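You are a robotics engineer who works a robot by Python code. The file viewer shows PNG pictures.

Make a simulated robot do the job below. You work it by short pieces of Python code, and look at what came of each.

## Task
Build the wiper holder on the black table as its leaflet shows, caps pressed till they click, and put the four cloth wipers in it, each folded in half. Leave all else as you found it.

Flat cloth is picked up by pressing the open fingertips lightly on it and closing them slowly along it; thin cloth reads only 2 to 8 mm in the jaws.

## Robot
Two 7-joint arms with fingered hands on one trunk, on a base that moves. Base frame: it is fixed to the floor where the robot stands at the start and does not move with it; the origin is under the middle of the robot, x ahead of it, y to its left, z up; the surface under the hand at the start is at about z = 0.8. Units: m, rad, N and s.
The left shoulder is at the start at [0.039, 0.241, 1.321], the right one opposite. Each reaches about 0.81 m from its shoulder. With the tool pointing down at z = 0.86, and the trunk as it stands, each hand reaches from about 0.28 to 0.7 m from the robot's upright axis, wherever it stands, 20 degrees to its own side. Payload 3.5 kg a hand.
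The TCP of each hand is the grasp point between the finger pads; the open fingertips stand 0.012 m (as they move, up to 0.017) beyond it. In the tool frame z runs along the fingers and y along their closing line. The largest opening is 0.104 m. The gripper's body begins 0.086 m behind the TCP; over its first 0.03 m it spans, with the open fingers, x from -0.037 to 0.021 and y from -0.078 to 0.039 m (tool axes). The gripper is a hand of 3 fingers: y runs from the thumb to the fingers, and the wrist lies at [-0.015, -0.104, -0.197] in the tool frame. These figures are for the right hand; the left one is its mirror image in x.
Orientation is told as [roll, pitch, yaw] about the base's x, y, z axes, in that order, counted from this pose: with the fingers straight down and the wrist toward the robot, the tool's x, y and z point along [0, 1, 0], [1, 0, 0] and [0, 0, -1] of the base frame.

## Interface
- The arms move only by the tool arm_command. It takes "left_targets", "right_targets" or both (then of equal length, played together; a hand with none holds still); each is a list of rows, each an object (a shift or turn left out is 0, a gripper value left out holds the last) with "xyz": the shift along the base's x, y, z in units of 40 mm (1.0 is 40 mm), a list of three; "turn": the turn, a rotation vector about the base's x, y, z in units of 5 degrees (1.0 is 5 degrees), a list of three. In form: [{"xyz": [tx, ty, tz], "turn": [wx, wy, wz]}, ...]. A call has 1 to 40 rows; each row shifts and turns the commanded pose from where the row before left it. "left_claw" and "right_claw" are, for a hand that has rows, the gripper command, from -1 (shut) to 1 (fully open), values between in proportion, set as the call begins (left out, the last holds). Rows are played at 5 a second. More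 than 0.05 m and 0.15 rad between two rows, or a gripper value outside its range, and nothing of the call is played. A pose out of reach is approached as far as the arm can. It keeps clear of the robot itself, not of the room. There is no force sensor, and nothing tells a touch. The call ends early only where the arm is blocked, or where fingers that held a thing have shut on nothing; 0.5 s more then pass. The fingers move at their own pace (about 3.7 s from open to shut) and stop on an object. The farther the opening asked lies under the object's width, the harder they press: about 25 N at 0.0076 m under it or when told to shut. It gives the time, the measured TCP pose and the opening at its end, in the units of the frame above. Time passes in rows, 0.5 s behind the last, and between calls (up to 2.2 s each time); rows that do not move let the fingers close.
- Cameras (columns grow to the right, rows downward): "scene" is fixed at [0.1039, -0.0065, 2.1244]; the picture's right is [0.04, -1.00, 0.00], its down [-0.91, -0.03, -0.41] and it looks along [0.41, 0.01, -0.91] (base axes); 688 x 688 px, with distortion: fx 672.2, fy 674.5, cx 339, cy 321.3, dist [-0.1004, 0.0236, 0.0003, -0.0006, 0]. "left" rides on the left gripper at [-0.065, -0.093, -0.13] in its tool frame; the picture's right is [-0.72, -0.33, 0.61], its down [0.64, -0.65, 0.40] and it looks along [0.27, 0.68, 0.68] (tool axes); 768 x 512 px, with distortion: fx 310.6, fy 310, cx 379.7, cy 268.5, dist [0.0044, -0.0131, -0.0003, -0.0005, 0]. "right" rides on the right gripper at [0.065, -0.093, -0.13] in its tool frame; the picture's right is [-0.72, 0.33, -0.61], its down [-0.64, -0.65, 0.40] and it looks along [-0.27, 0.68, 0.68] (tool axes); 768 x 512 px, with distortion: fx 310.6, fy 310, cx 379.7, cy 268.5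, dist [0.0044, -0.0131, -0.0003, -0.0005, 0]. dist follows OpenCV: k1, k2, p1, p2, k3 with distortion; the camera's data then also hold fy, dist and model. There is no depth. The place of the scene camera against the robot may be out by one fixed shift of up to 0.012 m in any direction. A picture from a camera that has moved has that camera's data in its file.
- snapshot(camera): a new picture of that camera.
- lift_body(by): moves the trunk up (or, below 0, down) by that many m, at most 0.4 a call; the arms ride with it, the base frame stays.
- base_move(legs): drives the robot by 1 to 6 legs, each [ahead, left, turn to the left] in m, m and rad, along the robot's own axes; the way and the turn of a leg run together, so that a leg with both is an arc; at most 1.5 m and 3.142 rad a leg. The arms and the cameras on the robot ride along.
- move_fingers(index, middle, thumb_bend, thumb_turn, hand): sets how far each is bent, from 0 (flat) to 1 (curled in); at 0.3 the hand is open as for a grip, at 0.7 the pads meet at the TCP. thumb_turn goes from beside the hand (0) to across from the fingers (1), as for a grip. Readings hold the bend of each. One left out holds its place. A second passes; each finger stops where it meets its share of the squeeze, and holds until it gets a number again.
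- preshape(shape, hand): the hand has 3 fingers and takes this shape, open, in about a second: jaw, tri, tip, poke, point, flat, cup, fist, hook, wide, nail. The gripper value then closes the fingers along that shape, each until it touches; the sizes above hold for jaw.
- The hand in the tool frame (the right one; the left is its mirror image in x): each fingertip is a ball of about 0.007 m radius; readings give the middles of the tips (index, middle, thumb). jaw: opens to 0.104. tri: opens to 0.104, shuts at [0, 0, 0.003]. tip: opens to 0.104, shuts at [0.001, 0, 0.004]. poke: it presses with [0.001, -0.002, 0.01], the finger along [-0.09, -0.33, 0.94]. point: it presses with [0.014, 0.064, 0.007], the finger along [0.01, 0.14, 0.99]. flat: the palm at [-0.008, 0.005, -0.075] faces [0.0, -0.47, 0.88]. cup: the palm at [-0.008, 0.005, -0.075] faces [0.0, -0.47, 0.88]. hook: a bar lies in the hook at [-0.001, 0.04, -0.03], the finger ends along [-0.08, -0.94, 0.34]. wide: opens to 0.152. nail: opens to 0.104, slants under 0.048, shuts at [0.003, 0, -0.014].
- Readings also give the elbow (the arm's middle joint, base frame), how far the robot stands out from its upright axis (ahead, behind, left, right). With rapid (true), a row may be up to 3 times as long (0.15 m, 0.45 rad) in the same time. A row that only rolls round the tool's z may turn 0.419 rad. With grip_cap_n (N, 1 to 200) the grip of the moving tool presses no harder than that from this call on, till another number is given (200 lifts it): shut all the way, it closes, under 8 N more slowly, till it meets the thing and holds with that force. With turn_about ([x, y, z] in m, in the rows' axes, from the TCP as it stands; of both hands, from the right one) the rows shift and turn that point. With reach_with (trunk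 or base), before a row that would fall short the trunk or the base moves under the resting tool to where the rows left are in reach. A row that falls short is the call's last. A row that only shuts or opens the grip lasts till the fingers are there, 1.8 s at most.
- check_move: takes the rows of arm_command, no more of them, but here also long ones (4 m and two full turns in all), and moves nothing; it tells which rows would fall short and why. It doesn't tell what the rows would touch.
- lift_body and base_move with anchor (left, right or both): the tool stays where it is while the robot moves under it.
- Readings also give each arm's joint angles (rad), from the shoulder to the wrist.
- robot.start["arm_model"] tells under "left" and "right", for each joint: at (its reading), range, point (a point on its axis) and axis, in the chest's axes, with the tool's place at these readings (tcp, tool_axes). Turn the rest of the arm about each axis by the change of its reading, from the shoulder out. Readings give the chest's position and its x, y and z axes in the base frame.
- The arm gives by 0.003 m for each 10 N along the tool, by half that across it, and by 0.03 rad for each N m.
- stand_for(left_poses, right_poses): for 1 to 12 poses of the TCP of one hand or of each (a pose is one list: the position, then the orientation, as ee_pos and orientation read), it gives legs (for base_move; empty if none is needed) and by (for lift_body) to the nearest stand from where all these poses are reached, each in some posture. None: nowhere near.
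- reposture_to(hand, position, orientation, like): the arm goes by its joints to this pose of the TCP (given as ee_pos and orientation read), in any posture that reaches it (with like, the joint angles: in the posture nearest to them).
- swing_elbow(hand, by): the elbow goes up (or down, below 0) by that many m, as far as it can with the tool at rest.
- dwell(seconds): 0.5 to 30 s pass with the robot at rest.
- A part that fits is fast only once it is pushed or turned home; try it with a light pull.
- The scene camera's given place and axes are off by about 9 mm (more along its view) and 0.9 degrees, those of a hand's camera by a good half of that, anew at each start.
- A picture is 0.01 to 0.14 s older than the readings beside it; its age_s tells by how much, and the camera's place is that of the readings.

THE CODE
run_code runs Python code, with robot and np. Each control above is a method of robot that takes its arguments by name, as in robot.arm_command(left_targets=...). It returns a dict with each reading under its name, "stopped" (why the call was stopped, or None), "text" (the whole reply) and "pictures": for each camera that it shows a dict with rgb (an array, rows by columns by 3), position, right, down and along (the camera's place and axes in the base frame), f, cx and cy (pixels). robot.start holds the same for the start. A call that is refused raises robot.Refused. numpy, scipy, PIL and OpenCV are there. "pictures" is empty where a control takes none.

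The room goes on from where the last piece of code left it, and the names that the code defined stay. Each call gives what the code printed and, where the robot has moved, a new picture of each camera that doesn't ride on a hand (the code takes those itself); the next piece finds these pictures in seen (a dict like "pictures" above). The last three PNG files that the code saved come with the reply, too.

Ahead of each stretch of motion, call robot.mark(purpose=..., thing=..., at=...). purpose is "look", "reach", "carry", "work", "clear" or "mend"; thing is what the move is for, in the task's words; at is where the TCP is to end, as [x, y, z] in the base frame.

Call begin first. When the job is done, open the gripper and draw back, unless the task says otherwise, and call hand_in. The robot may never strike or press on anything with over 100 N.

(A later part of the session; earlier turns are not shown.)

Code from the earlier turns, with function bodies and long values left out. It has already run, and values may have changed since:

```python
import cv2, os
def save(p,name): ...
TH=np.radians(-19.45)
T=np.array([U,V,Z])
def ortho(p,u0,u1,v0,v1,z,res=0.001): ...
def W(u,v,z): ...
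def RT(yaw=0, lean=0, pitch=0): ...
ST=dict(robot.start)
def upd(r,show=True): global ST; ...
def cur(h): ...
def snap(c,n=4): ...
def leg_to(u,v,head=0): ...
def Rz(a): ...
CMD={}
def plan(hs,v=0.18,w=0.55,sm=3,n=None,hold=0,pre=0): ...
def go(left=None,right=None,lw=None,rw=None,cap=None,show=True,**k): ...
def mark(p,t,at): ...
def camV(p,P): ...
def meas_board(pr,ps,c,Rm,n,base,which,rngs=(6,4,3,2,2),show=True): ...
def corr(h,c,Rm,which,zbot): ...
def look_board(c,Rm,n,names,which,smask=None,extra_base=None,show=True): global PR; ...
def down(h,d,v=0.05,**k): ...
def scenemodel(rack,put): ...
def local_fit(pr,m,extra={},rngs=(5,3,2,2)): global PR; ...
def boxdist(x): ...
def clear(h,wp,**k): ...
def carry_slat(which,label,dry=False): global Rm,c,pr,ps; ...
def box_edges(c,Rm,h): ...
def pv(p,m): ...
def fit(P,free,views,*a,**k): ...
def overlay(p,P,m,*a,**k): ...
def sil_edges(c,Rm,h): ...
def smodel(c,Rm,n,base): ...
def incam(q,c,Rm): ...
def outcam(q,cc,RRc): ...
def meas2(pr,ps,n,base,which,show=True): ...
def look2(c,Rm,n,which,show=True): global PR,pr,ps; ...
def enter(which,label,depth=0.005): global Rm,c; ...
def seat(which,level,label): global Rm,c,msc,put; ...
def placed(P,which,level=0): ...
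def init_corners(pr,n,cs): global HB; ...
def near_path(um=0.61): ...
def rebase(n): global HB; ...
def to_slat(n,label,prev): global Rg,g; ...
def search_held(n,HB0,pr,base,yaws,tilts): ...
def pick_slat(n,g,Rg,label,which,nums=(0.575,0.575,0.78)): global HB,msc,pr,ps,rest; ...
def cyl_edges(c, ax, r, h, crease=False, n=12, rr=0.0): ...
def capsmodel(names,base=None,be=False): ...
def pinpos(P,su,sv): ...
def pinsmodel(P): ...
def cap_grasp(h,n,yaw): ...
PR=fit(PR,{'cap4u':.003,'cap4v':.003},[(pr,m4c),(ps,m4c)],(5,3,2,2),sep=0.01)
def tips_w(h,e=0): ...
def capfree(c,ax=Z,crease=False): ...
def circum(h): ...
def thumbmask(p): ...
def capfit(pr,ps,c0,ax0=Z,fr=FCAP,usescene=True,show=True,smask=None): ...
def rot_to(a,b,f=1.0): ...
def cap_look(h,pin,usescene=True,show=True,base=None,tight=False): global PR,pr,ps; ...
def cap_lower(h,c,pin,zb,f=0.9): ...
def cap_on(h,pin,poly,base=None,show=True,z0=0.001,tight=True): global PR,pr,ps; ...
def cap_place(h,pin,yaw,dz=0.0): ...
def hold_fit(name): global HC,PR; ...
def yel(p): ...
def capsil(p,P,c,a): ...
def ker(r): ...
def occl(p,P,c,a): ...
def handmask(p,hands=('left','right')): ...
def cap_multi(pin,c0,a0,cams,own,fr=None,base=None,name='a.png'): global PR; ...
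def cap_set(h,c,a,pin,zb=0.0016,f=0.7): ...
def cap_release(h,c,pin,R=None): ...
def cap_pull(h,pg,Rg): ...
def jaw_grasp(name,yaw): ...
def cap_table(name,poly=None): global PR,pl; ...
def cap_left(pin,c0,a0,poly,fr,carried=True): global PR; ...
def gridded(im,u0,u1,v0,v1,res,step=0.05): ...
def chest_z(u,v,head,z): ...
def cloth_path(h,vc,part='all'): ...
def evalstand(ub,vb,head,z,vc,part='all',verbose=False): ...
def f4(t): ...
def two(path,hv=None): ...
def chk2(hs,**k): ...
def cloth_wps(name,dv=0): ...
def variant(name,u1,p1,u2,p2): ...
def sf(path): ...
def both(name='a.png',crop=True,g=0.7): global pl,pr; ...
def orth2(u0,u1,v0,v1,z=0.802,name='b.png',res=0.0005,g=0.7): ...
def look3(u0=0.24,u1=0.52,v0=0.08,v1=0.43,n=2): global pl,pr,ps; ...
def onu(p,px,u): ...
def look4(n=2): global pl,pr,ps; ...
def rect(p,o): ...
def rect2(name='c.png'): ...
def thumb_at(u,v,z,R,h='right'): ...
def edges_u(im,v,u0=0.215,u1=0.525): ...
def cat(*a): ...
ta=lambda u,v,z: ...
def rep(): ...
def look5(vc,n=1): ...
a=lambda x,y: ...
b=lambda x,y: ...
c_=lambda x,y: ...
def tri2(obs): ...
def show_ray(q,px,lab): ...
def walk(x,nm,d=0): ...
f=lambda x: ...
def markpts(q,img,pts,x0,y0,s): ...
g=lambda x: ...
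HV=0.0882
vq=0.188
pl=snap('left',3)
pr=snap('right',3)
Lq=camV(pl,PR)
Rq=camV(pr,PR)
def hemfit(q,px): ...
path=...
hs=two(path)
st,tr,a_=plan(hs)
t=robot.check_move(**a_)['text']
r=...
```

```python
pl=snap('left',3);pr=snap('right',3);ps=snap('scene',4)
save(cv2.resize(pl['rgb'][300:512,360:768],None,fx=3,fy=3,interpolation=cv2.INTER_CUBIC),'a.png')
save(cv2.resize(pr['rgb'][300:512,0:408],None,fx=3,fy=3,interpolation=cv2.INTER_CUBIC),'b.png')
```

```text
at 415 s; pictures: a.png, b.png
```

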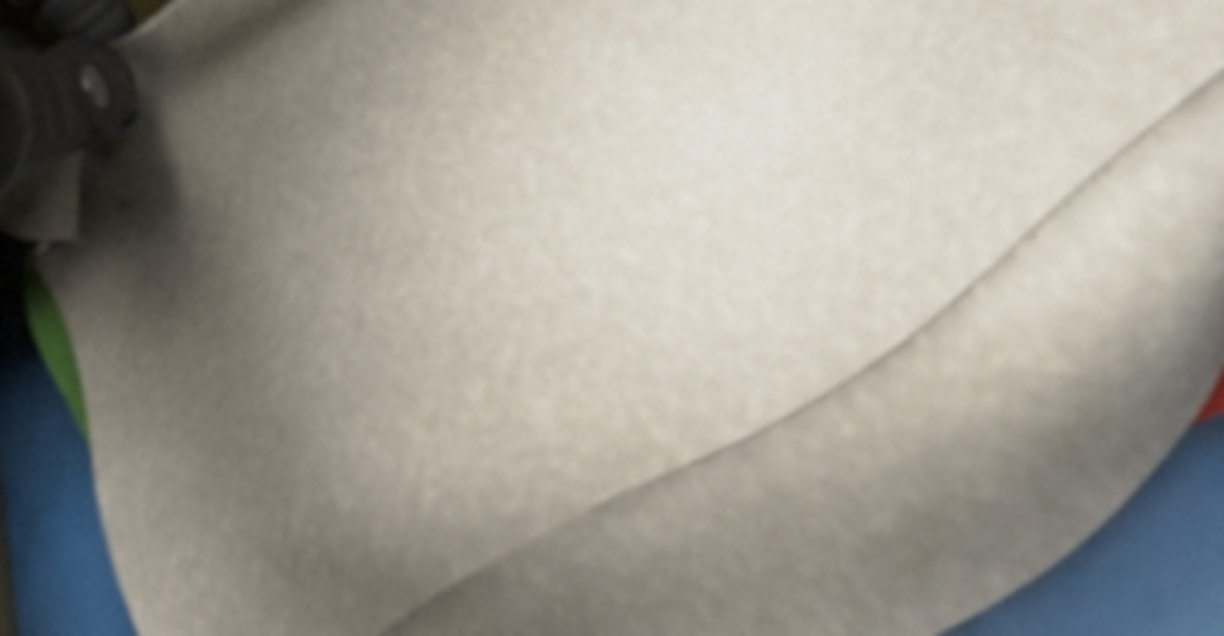

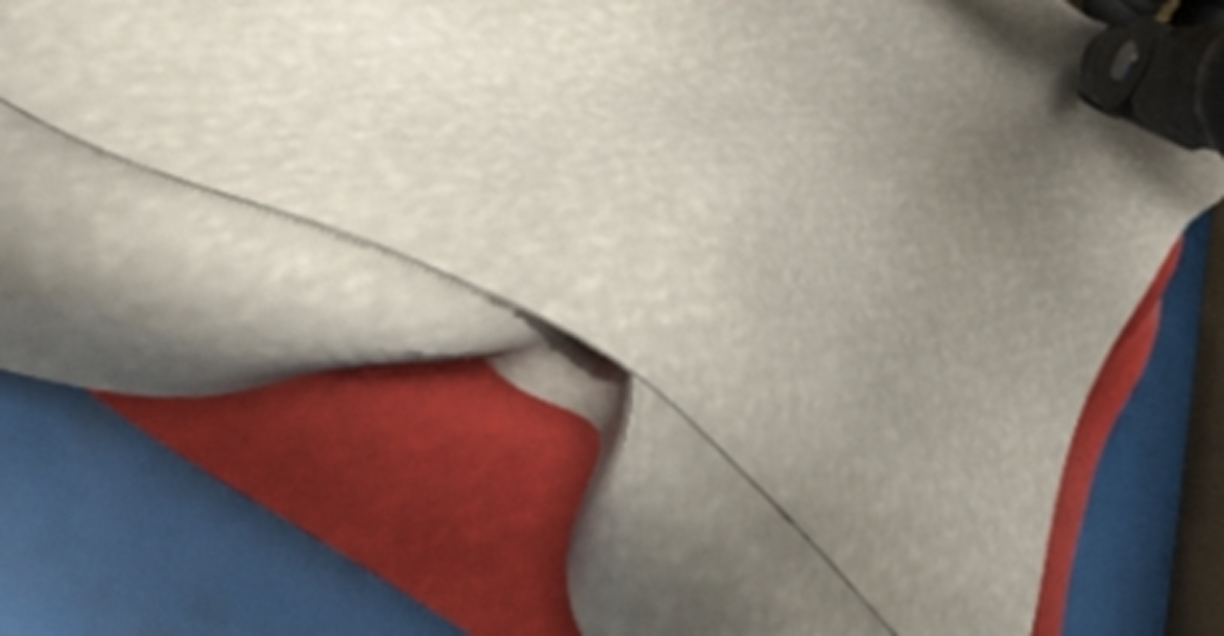

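```python
path=[(0.688,vq,0.887,15,0,0.09),(0.652,vq,0.935,16,0,0.11),(0.61,vq,0.98,15,0,0.11),(0.579,vq,0.993,10,0,0.08)]
hs=two(path);clear('left',hs['left']);chk2(hs)
mark('mend','white cloth wiper',hs['right'][-1][0])
r=go(**hs)
look4(2)
```

```text
left shelf clearance 0.053 at 9 wall 0.064 ik 0.0001 wrist end [0.4418 0.2913 1.1691] q [ 0.98  0.34 -1.35  1.81  0.18 -1.5   1.34]
12 rows; ['every row is in reach']
left t 417.3 n 12 uvz [0.5787 0.2753 0.9933] err mm [-0.3 -0.9  0.3] rot err deg [ 0.17 -0.08 -0.  ] w 0.0026 el [0.36 0.56 1.16] q [ 1.    0.34 -1.37  1.81  0.19 -1.5   1.35]
right t 417.3 n 12 uvz [0.5791 0.0991 0.9929] err mm [ 0.1 -0.7 -0.1] rot err deg [-0.    0.03  0.03] w 0.0043 el [ 0.31 -0.16  1.14] q [ 0.8   0.65 -1.11  1.99  0.2  -1.38  1.17]
left 0.0026 [[-0.0071, 0.0061, 0.0027], [0.0108, 0.0042, 0.0029], [-0.0003, -0.0048, 0.001]]
right 0.0043 [[0.0068, 0.0075, 0.0034], [-0.0117, 0.0054, 0.0022], [0.0005, -0.0059, 0.0006]]
at 418 s; pictures: scene, b.png, a.png
```

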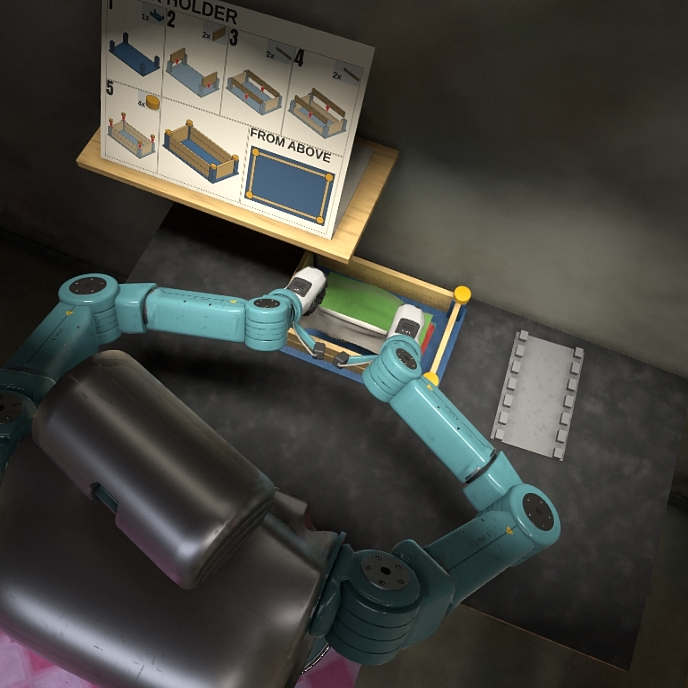

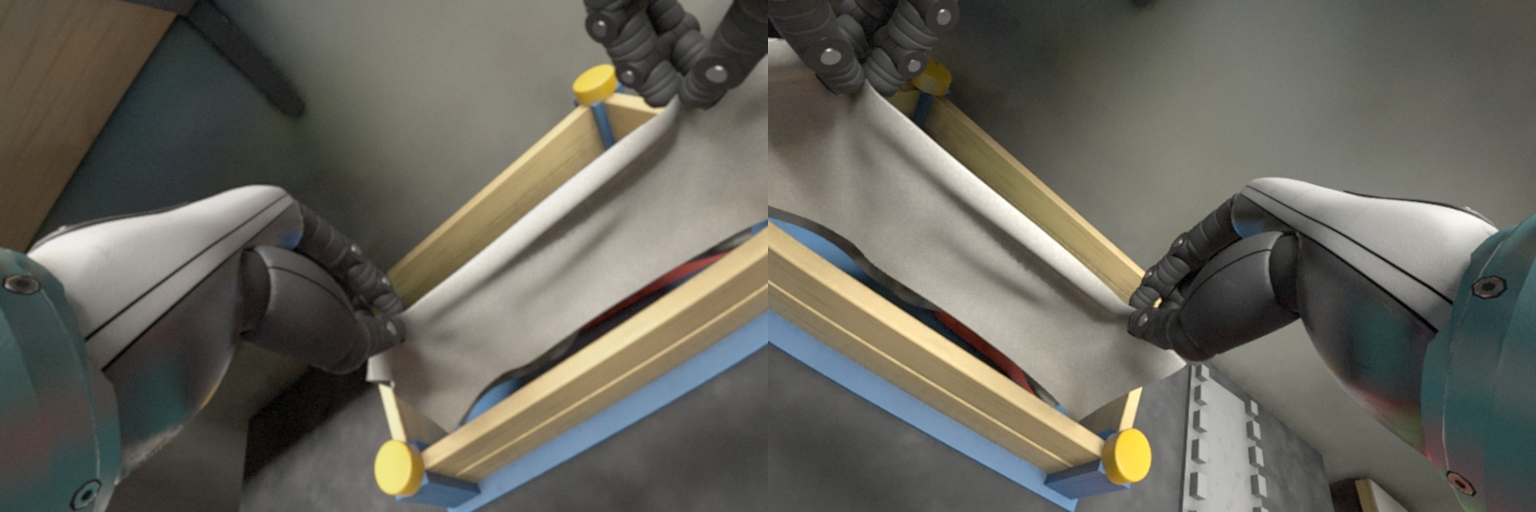

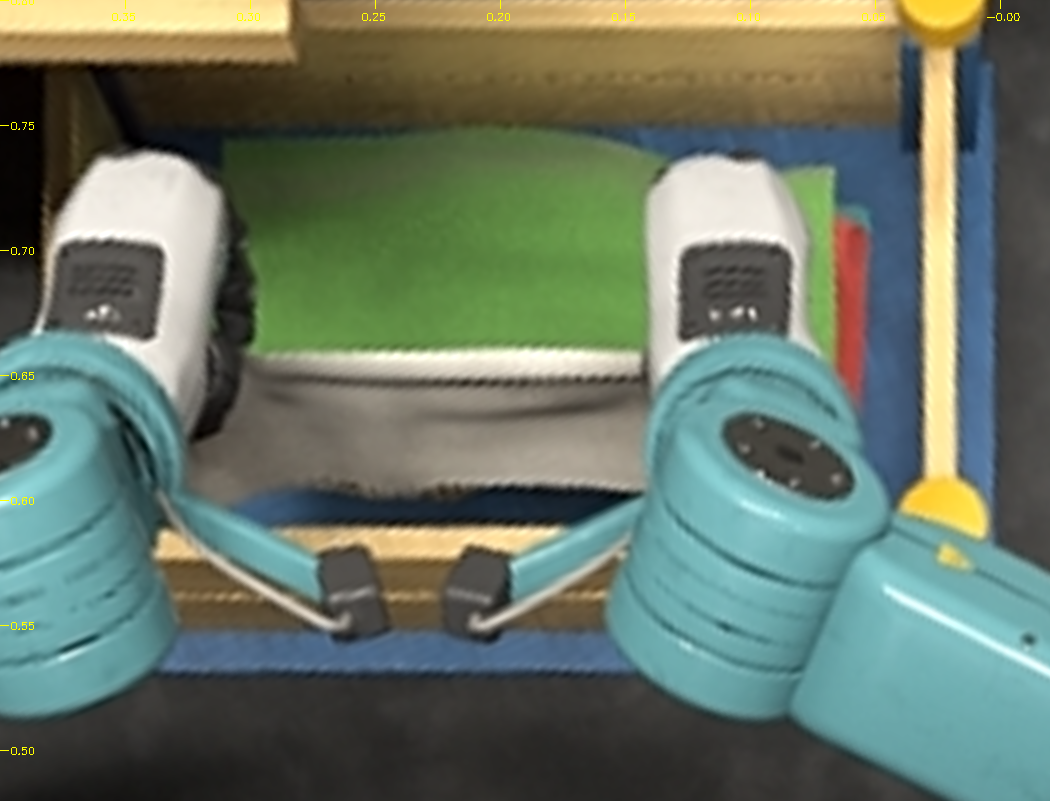

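```python
Lq=camV(pl,PR);Rq=camV(pr,PR);Sq=camV(ps,PR)
U0,U1,V0,V1=0.55,0.65,0.03,0.35
rows=[]
for z in(0.835,0.845,0.855):
    rows.append(np.hstack([gridded(g(ortho(q,U0,U1,V0,V1,z,0.0006)),U0,U1,V0,V1,0.0006) for q in(Lq,Rq,Sq)]))
save(np.vstack(rows),'a.png')
save(np.hstack([cv2.resize(g(pl['rgb'][200:450,420:768]),None,fx=2.3,fy=2.3,interpolation=cv2.INTER_CUBIC),cv2.resize(g(pr['rgb'][190:440,0:348]),None,fx=2.3,fy=2.3,interpolation=cv2.INTER_CUBIC)]),'b.png')
```

```text
at 418 s; pictures: a.png, b.png
```

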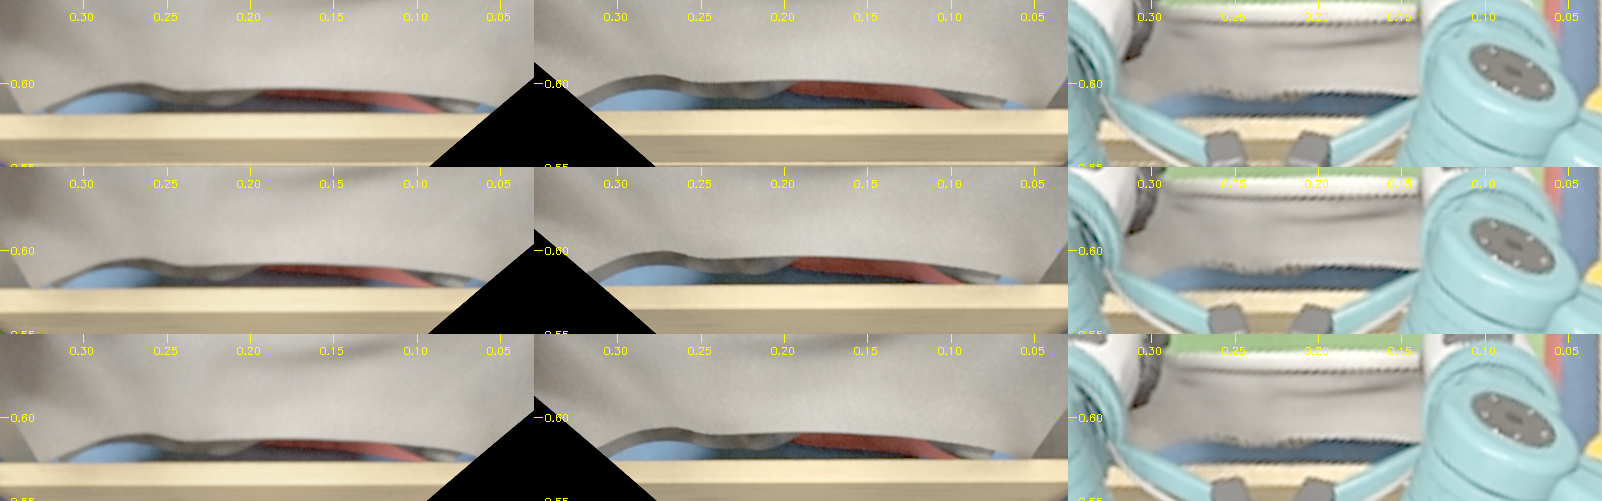

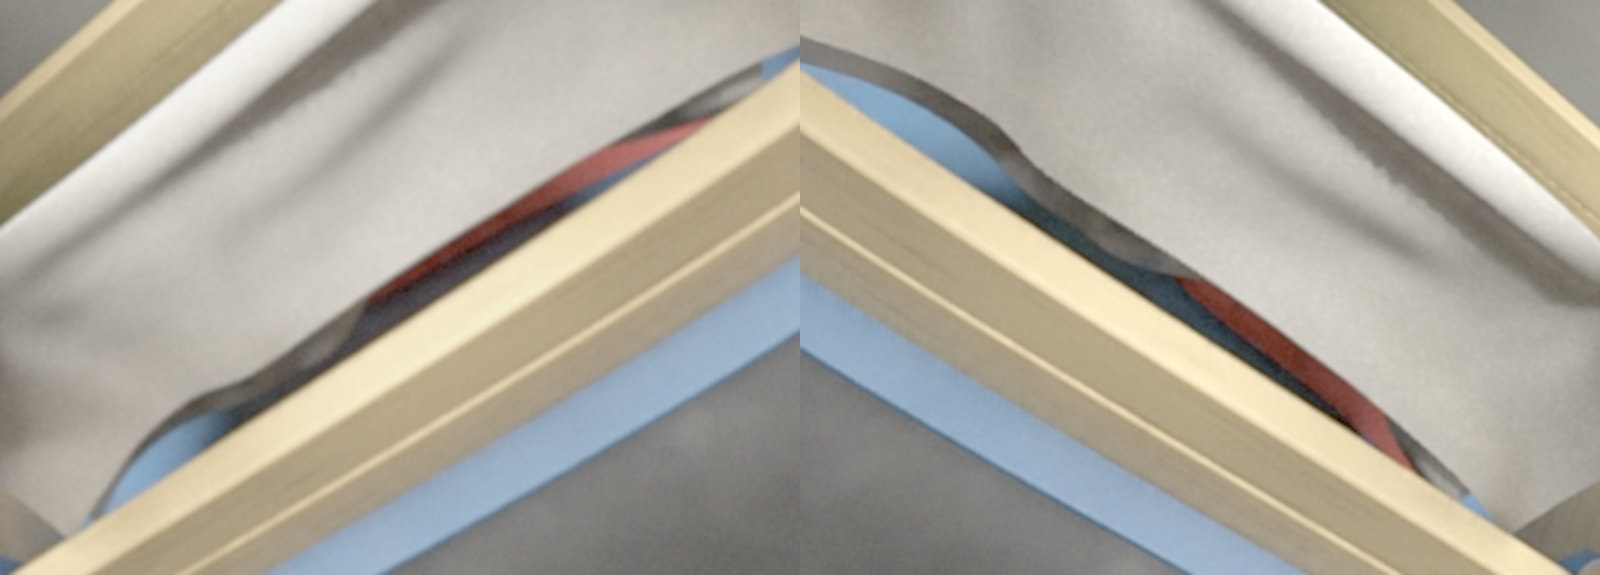

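```python
path=[(0.572,vq,0.972,8,0,0.07),(0.572,vq,0.957,8,0,0.04),(0.588,vq,0.953,8,0,0.045),(0.606,vq,0.948,8,0,0.05),(0.616,vq,0.932,9,0,0.05),(0.638,vq,0.908,10,0,0.07),(0.666,vq,0.886,12,0,0.08),(0.686,vq,0.871,14,0,0.07),(0.697,vq,0.860,15,0,0.05)]
hs=two(path);chk2(hs,sm=2)
mark('work','white cloth wiper',hs['right'][-1][0])
r=go(**hs,sm=2)
look4(1);orth2(0.55,0.76,0.02,0.36,0.818,'c.png')
```

```text
18 rows; ['every row is in reach']
left t 422.1 n 18 uvz [0.6971 0.2748 0.8608] err mm [ 0.1 -1.4  0.8] rot err deg [ 0.22  0.1  -0.09] w 0.0026 el [0.36 0.47 1.14] q [ 0.94  0.04 -1.39  0.83 -0.02 -0.79  1.4 ]
right t 422.1 n 18 uvz [0.697  0.0987 0.8605] err mm [ 0.  -1.1  0.5] rot err deg [0.17 0.22 0.07] w 0.0043 el [ 0.33 -0.07  1.12] q [ 0.8   0.34 -1.15  1.11 -0.02 -0.74  1.19]
left 0.0026 [[-0.0071, 0.0061, 0.0027], [0.0108, 0.0042, 0.0029], [-0.0003, -0.0048, 0.001]]
right 0.0043 [[0.0068, 0.0075, 0.0034], [-0.0117, 0.0054, 0.0022], [0.0005, -0.0059, 0.0006]]
at 422 s; pictures: scene, b.png, a.png, c.png
```

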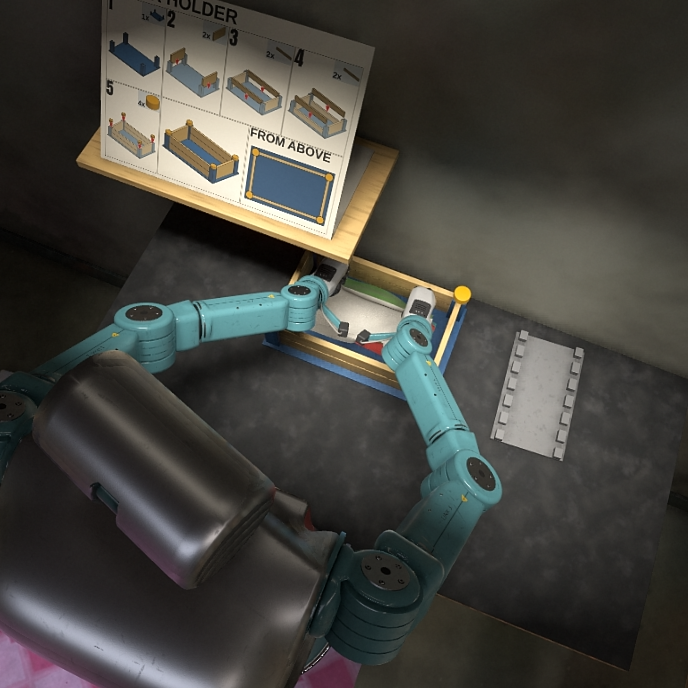

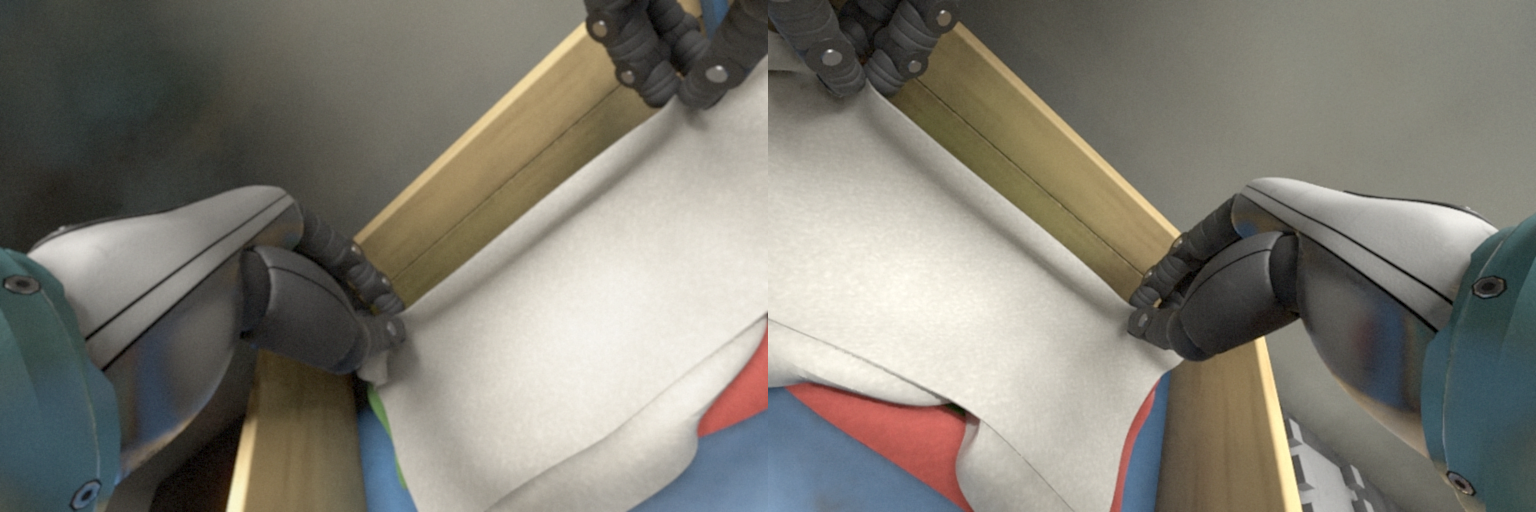

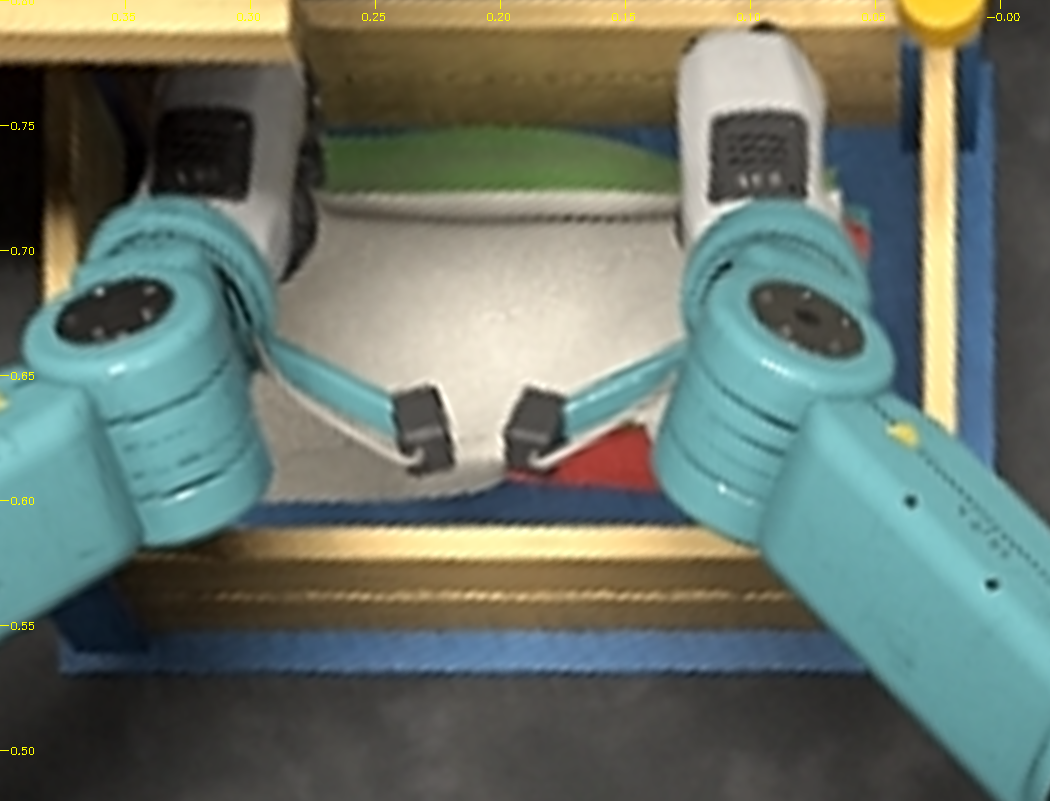

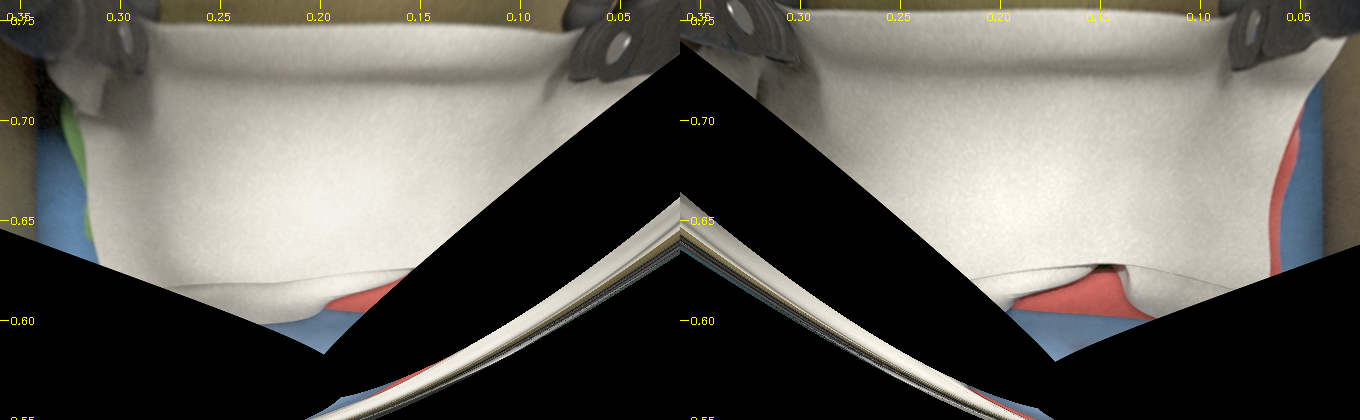

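```python
hs=two([(0.695,vq,0.892,15,0,0.06),(0.64,vq,0.955,12,0,0.1)])
mark('clear','white cloth wiper',hs['right'][-1][0])
r=go(**hs,lw=0.028,rw=0.028,pre=3,cap=25)
look4(2);orth2(0.55,0.76,0.02,0.36,0.825,'c.png')
```

```text
left t 425.9 n 12 uvz [0.6404 0.2757 0.9553] err mm [ 0.4 -0.5  0.3] rot err deg [ 0.17 -0.09 -0.11] w 0.0254 el [0.36 0.54 1.15] q [ 0.99  0.27 -1.36  1.49  0.14 -1.24  1.31]
right t 425.9 n 12 uvz [0.6401 0.0989 0.9553] err mm [ 0.1 -0.9  0.3] rot err deg [ 0.   -0.2   0.03] w 0.0284 el [ 0.32 -0.13  1.14] q [ 0.82  0.55 -1.13  1.68  0.15 -1.15  1.14]
left 0.0254 [[-0.0063, 0.0221, 0.0059], [0.0116, 0.0218, 0.0044], [-0.0003, -0.0217, 0.0032]]
right 0.0284 [[0.0059, 0.0216, 0.0041], [-0.011, 0.0207, 0.0038], [-0.0001, -0.0222, 0.003]]
at 426 s; pictures: scene, b.png, a.png, c.png
```

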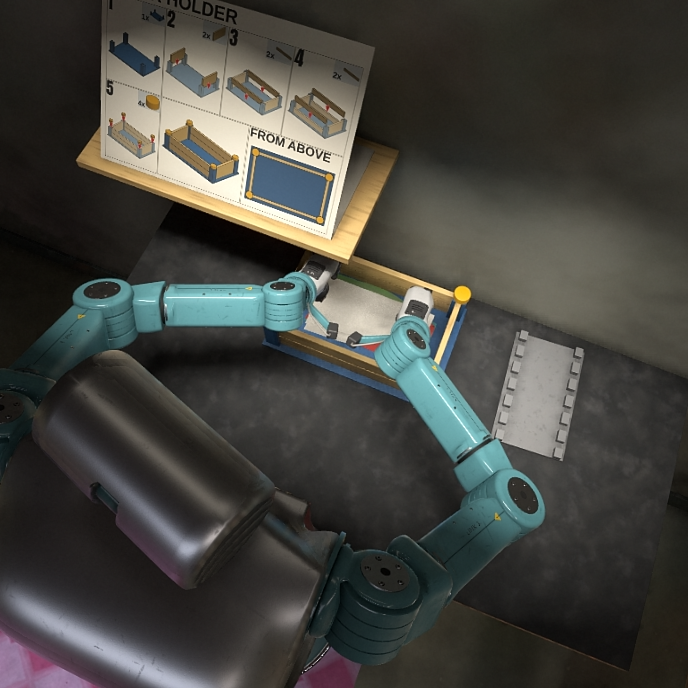

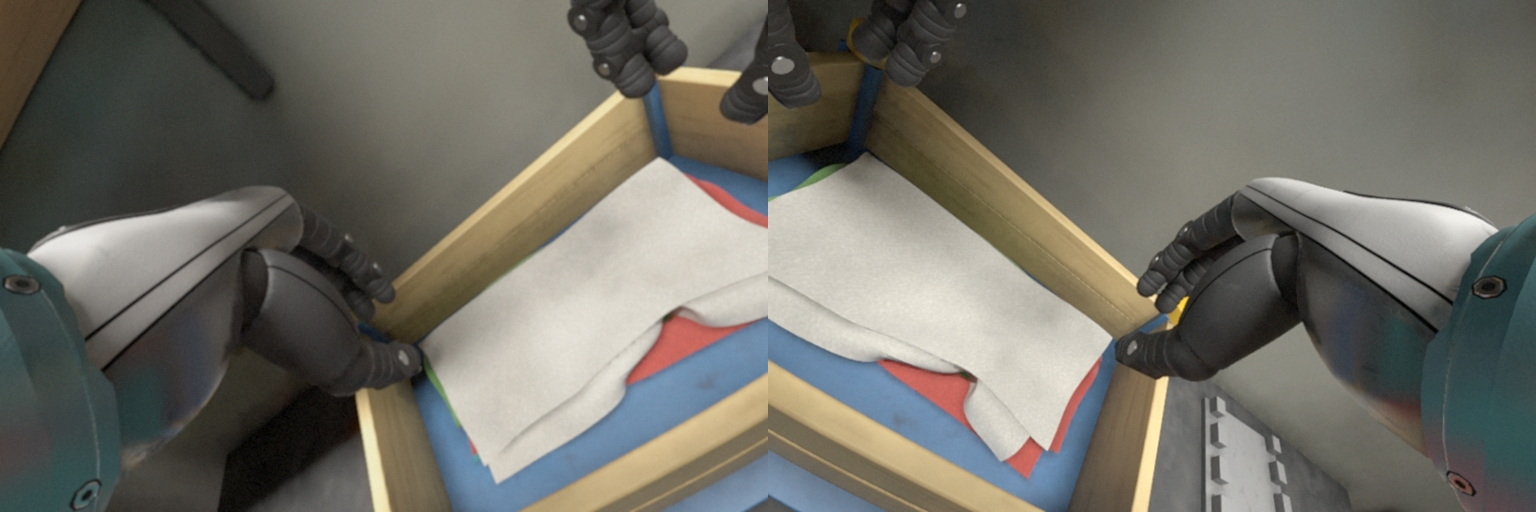

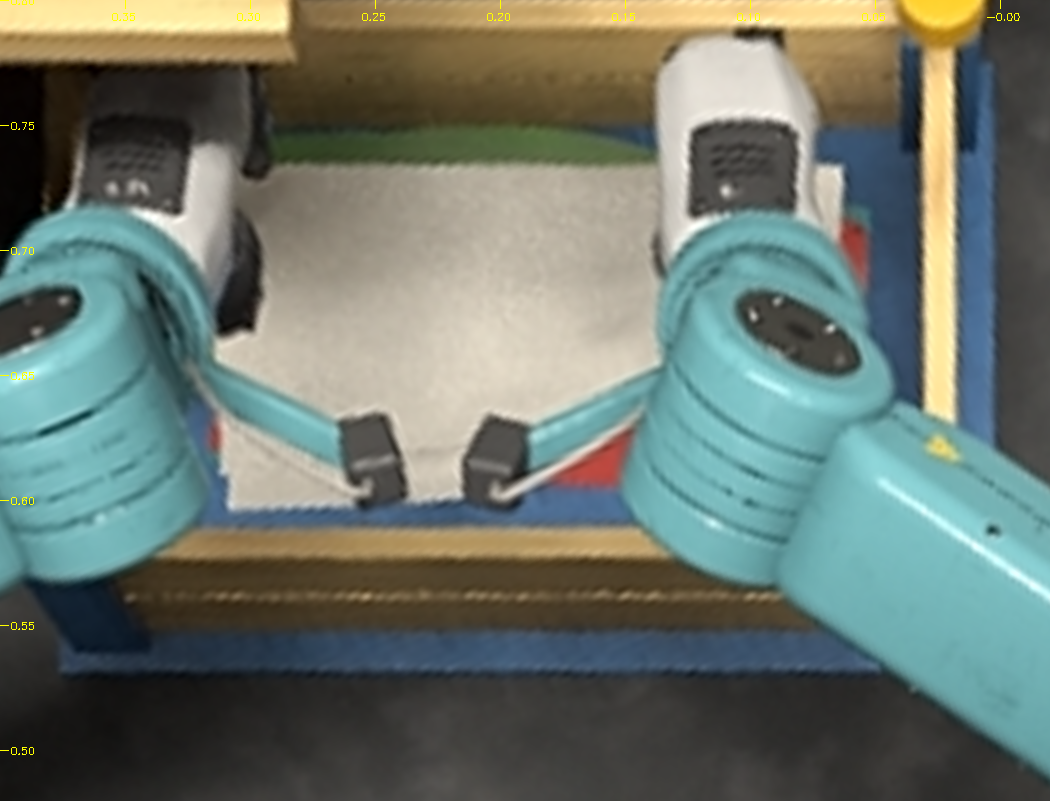

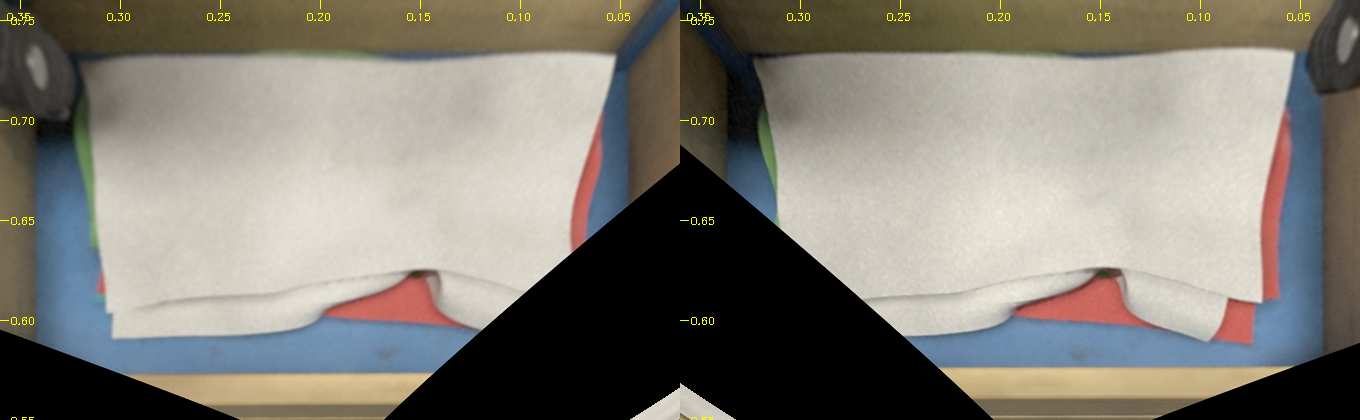

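```python
hs={'left':[(W(0.56,0.29,0.975),RT(0,0,8)),(W(0.43,0.38,0.97),RT(0,0,2))],'right':[(W(0.56,0.09,0.975),RT(0,0,8)),(W(0.43,0.06,0.97),RT(0,0,2))]}
clear('left',hs['left']);chk2(hs)
mark('clear','wiper holder',hs['right'][-1][0])
r=go(**hs,lw=0.104,rw=0.104,v=0.18)
pl=snap('left',2);pr=snap('right',2);ps=snap('scene',4)
save(gridded(ortho(camV(ps,PR),0.48,0.82,-0.04,0.42,0.82,0.0004),0.48,0.82,-0.04,0.42,0.0004),'a.png')
save(f(np.hstack([pl['rgb'],pr['rgb']])),'b.png')
save(np.hstack([robot.start['pictures']['scene']['rgb'],ps['rgb']]),'c.png')
```

```text
left shelf clearance 0.043 at 0 wall 0.134 ik 0.0 wrist end [0.3187 0.3951 1.1634] q [ 0.78  0.77 -1.4   2.38  0.16 -1.62  1.45]
9 rows; ['every row is in reach']
left t 428.2 n 9 uvz [0.4297 0.3792 0.9704] err mm [-0.3 -0.8  0.4] rot err deg [-0.   -0.12 -0.26] w 0.103 el [0.28 0.67 1.15] q [ 0.8   0.77 -1.42  2.39  0.17 -1.62  1.47]
right t 428.2 n 9 uvz [0.4298 0.0595 0.9699] err mm [-0.2 -0.5 -0.1] rot err deg [ 0.11 -0.18  0.03] w 0.0983 el [ 0.24 -0.22  1.15] q [ 0.57  0.92 -1.18  2.44  0.16 -1.51  1.33]
at 428 s; pictures: scene, a.png, b.png, c.png
```

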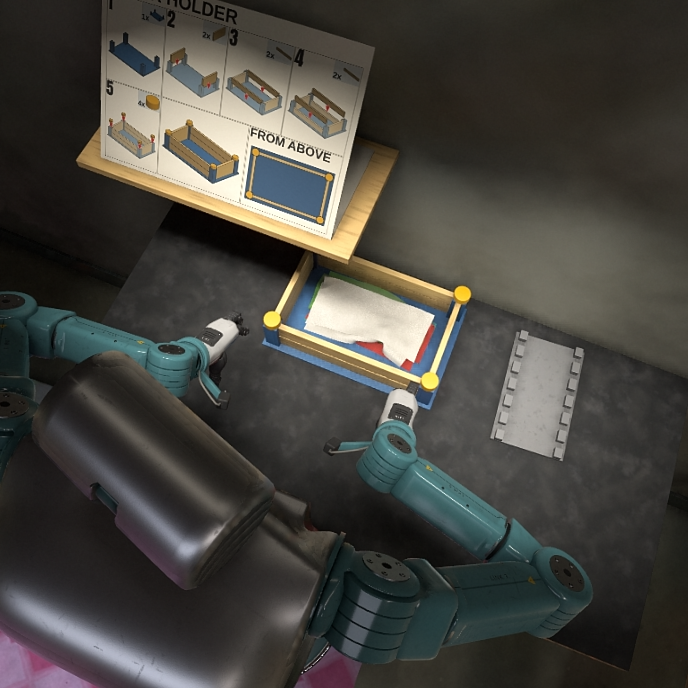

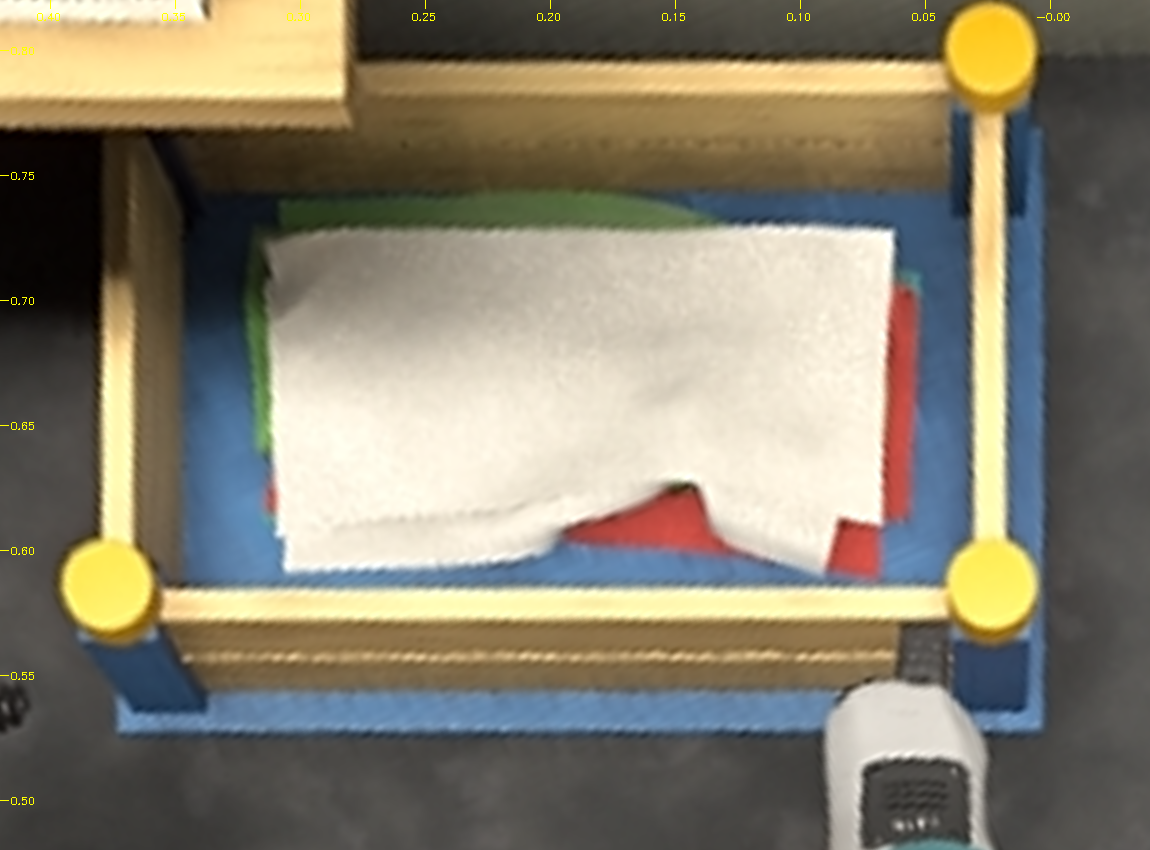

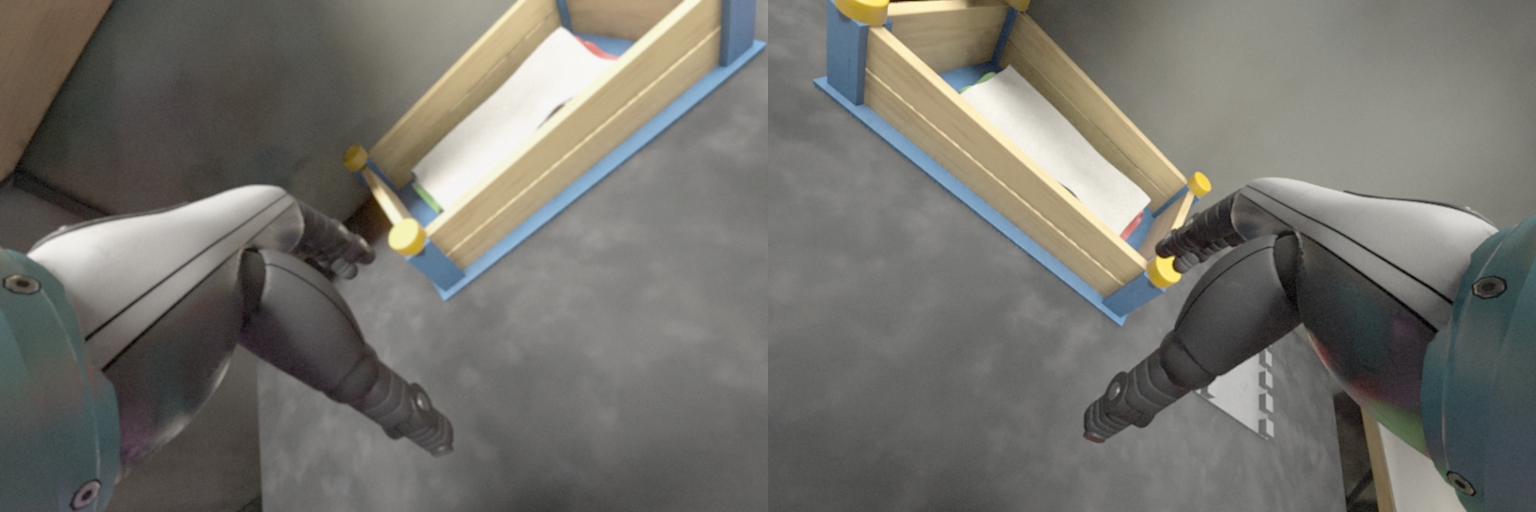

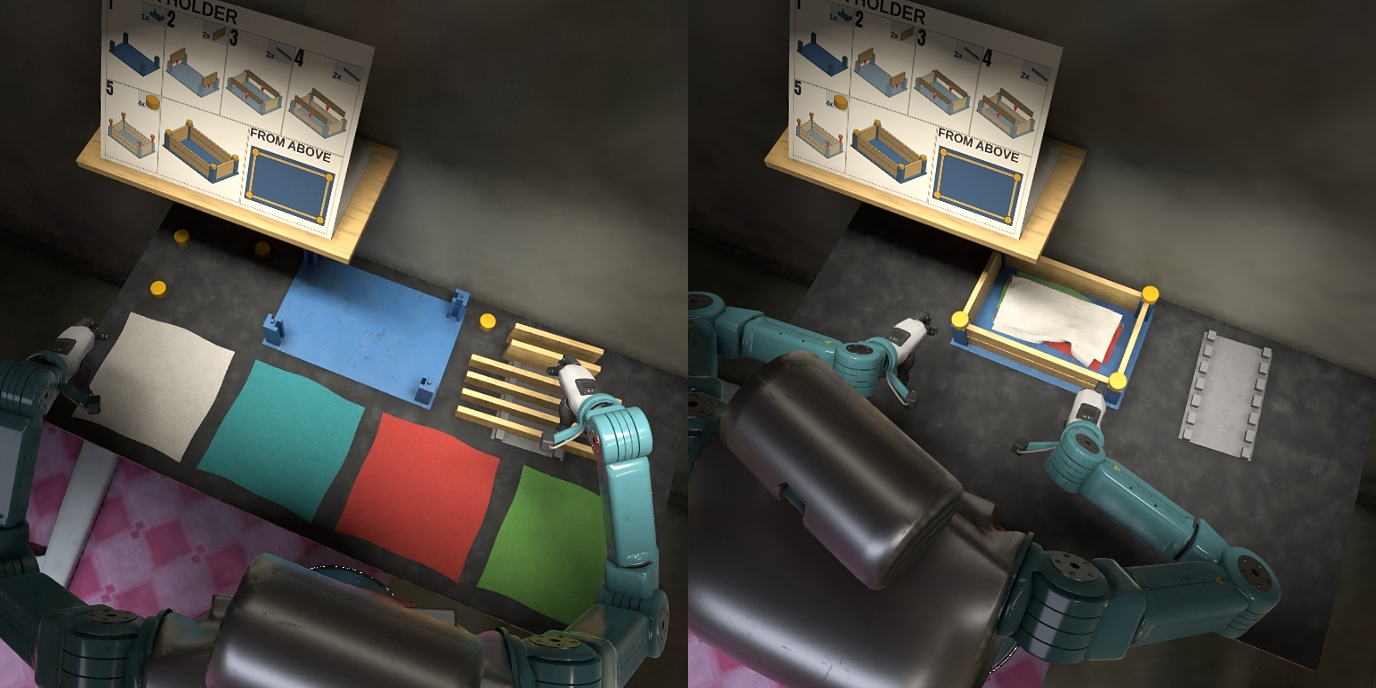

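Request:
hand_in()

```text
Handed in.
```

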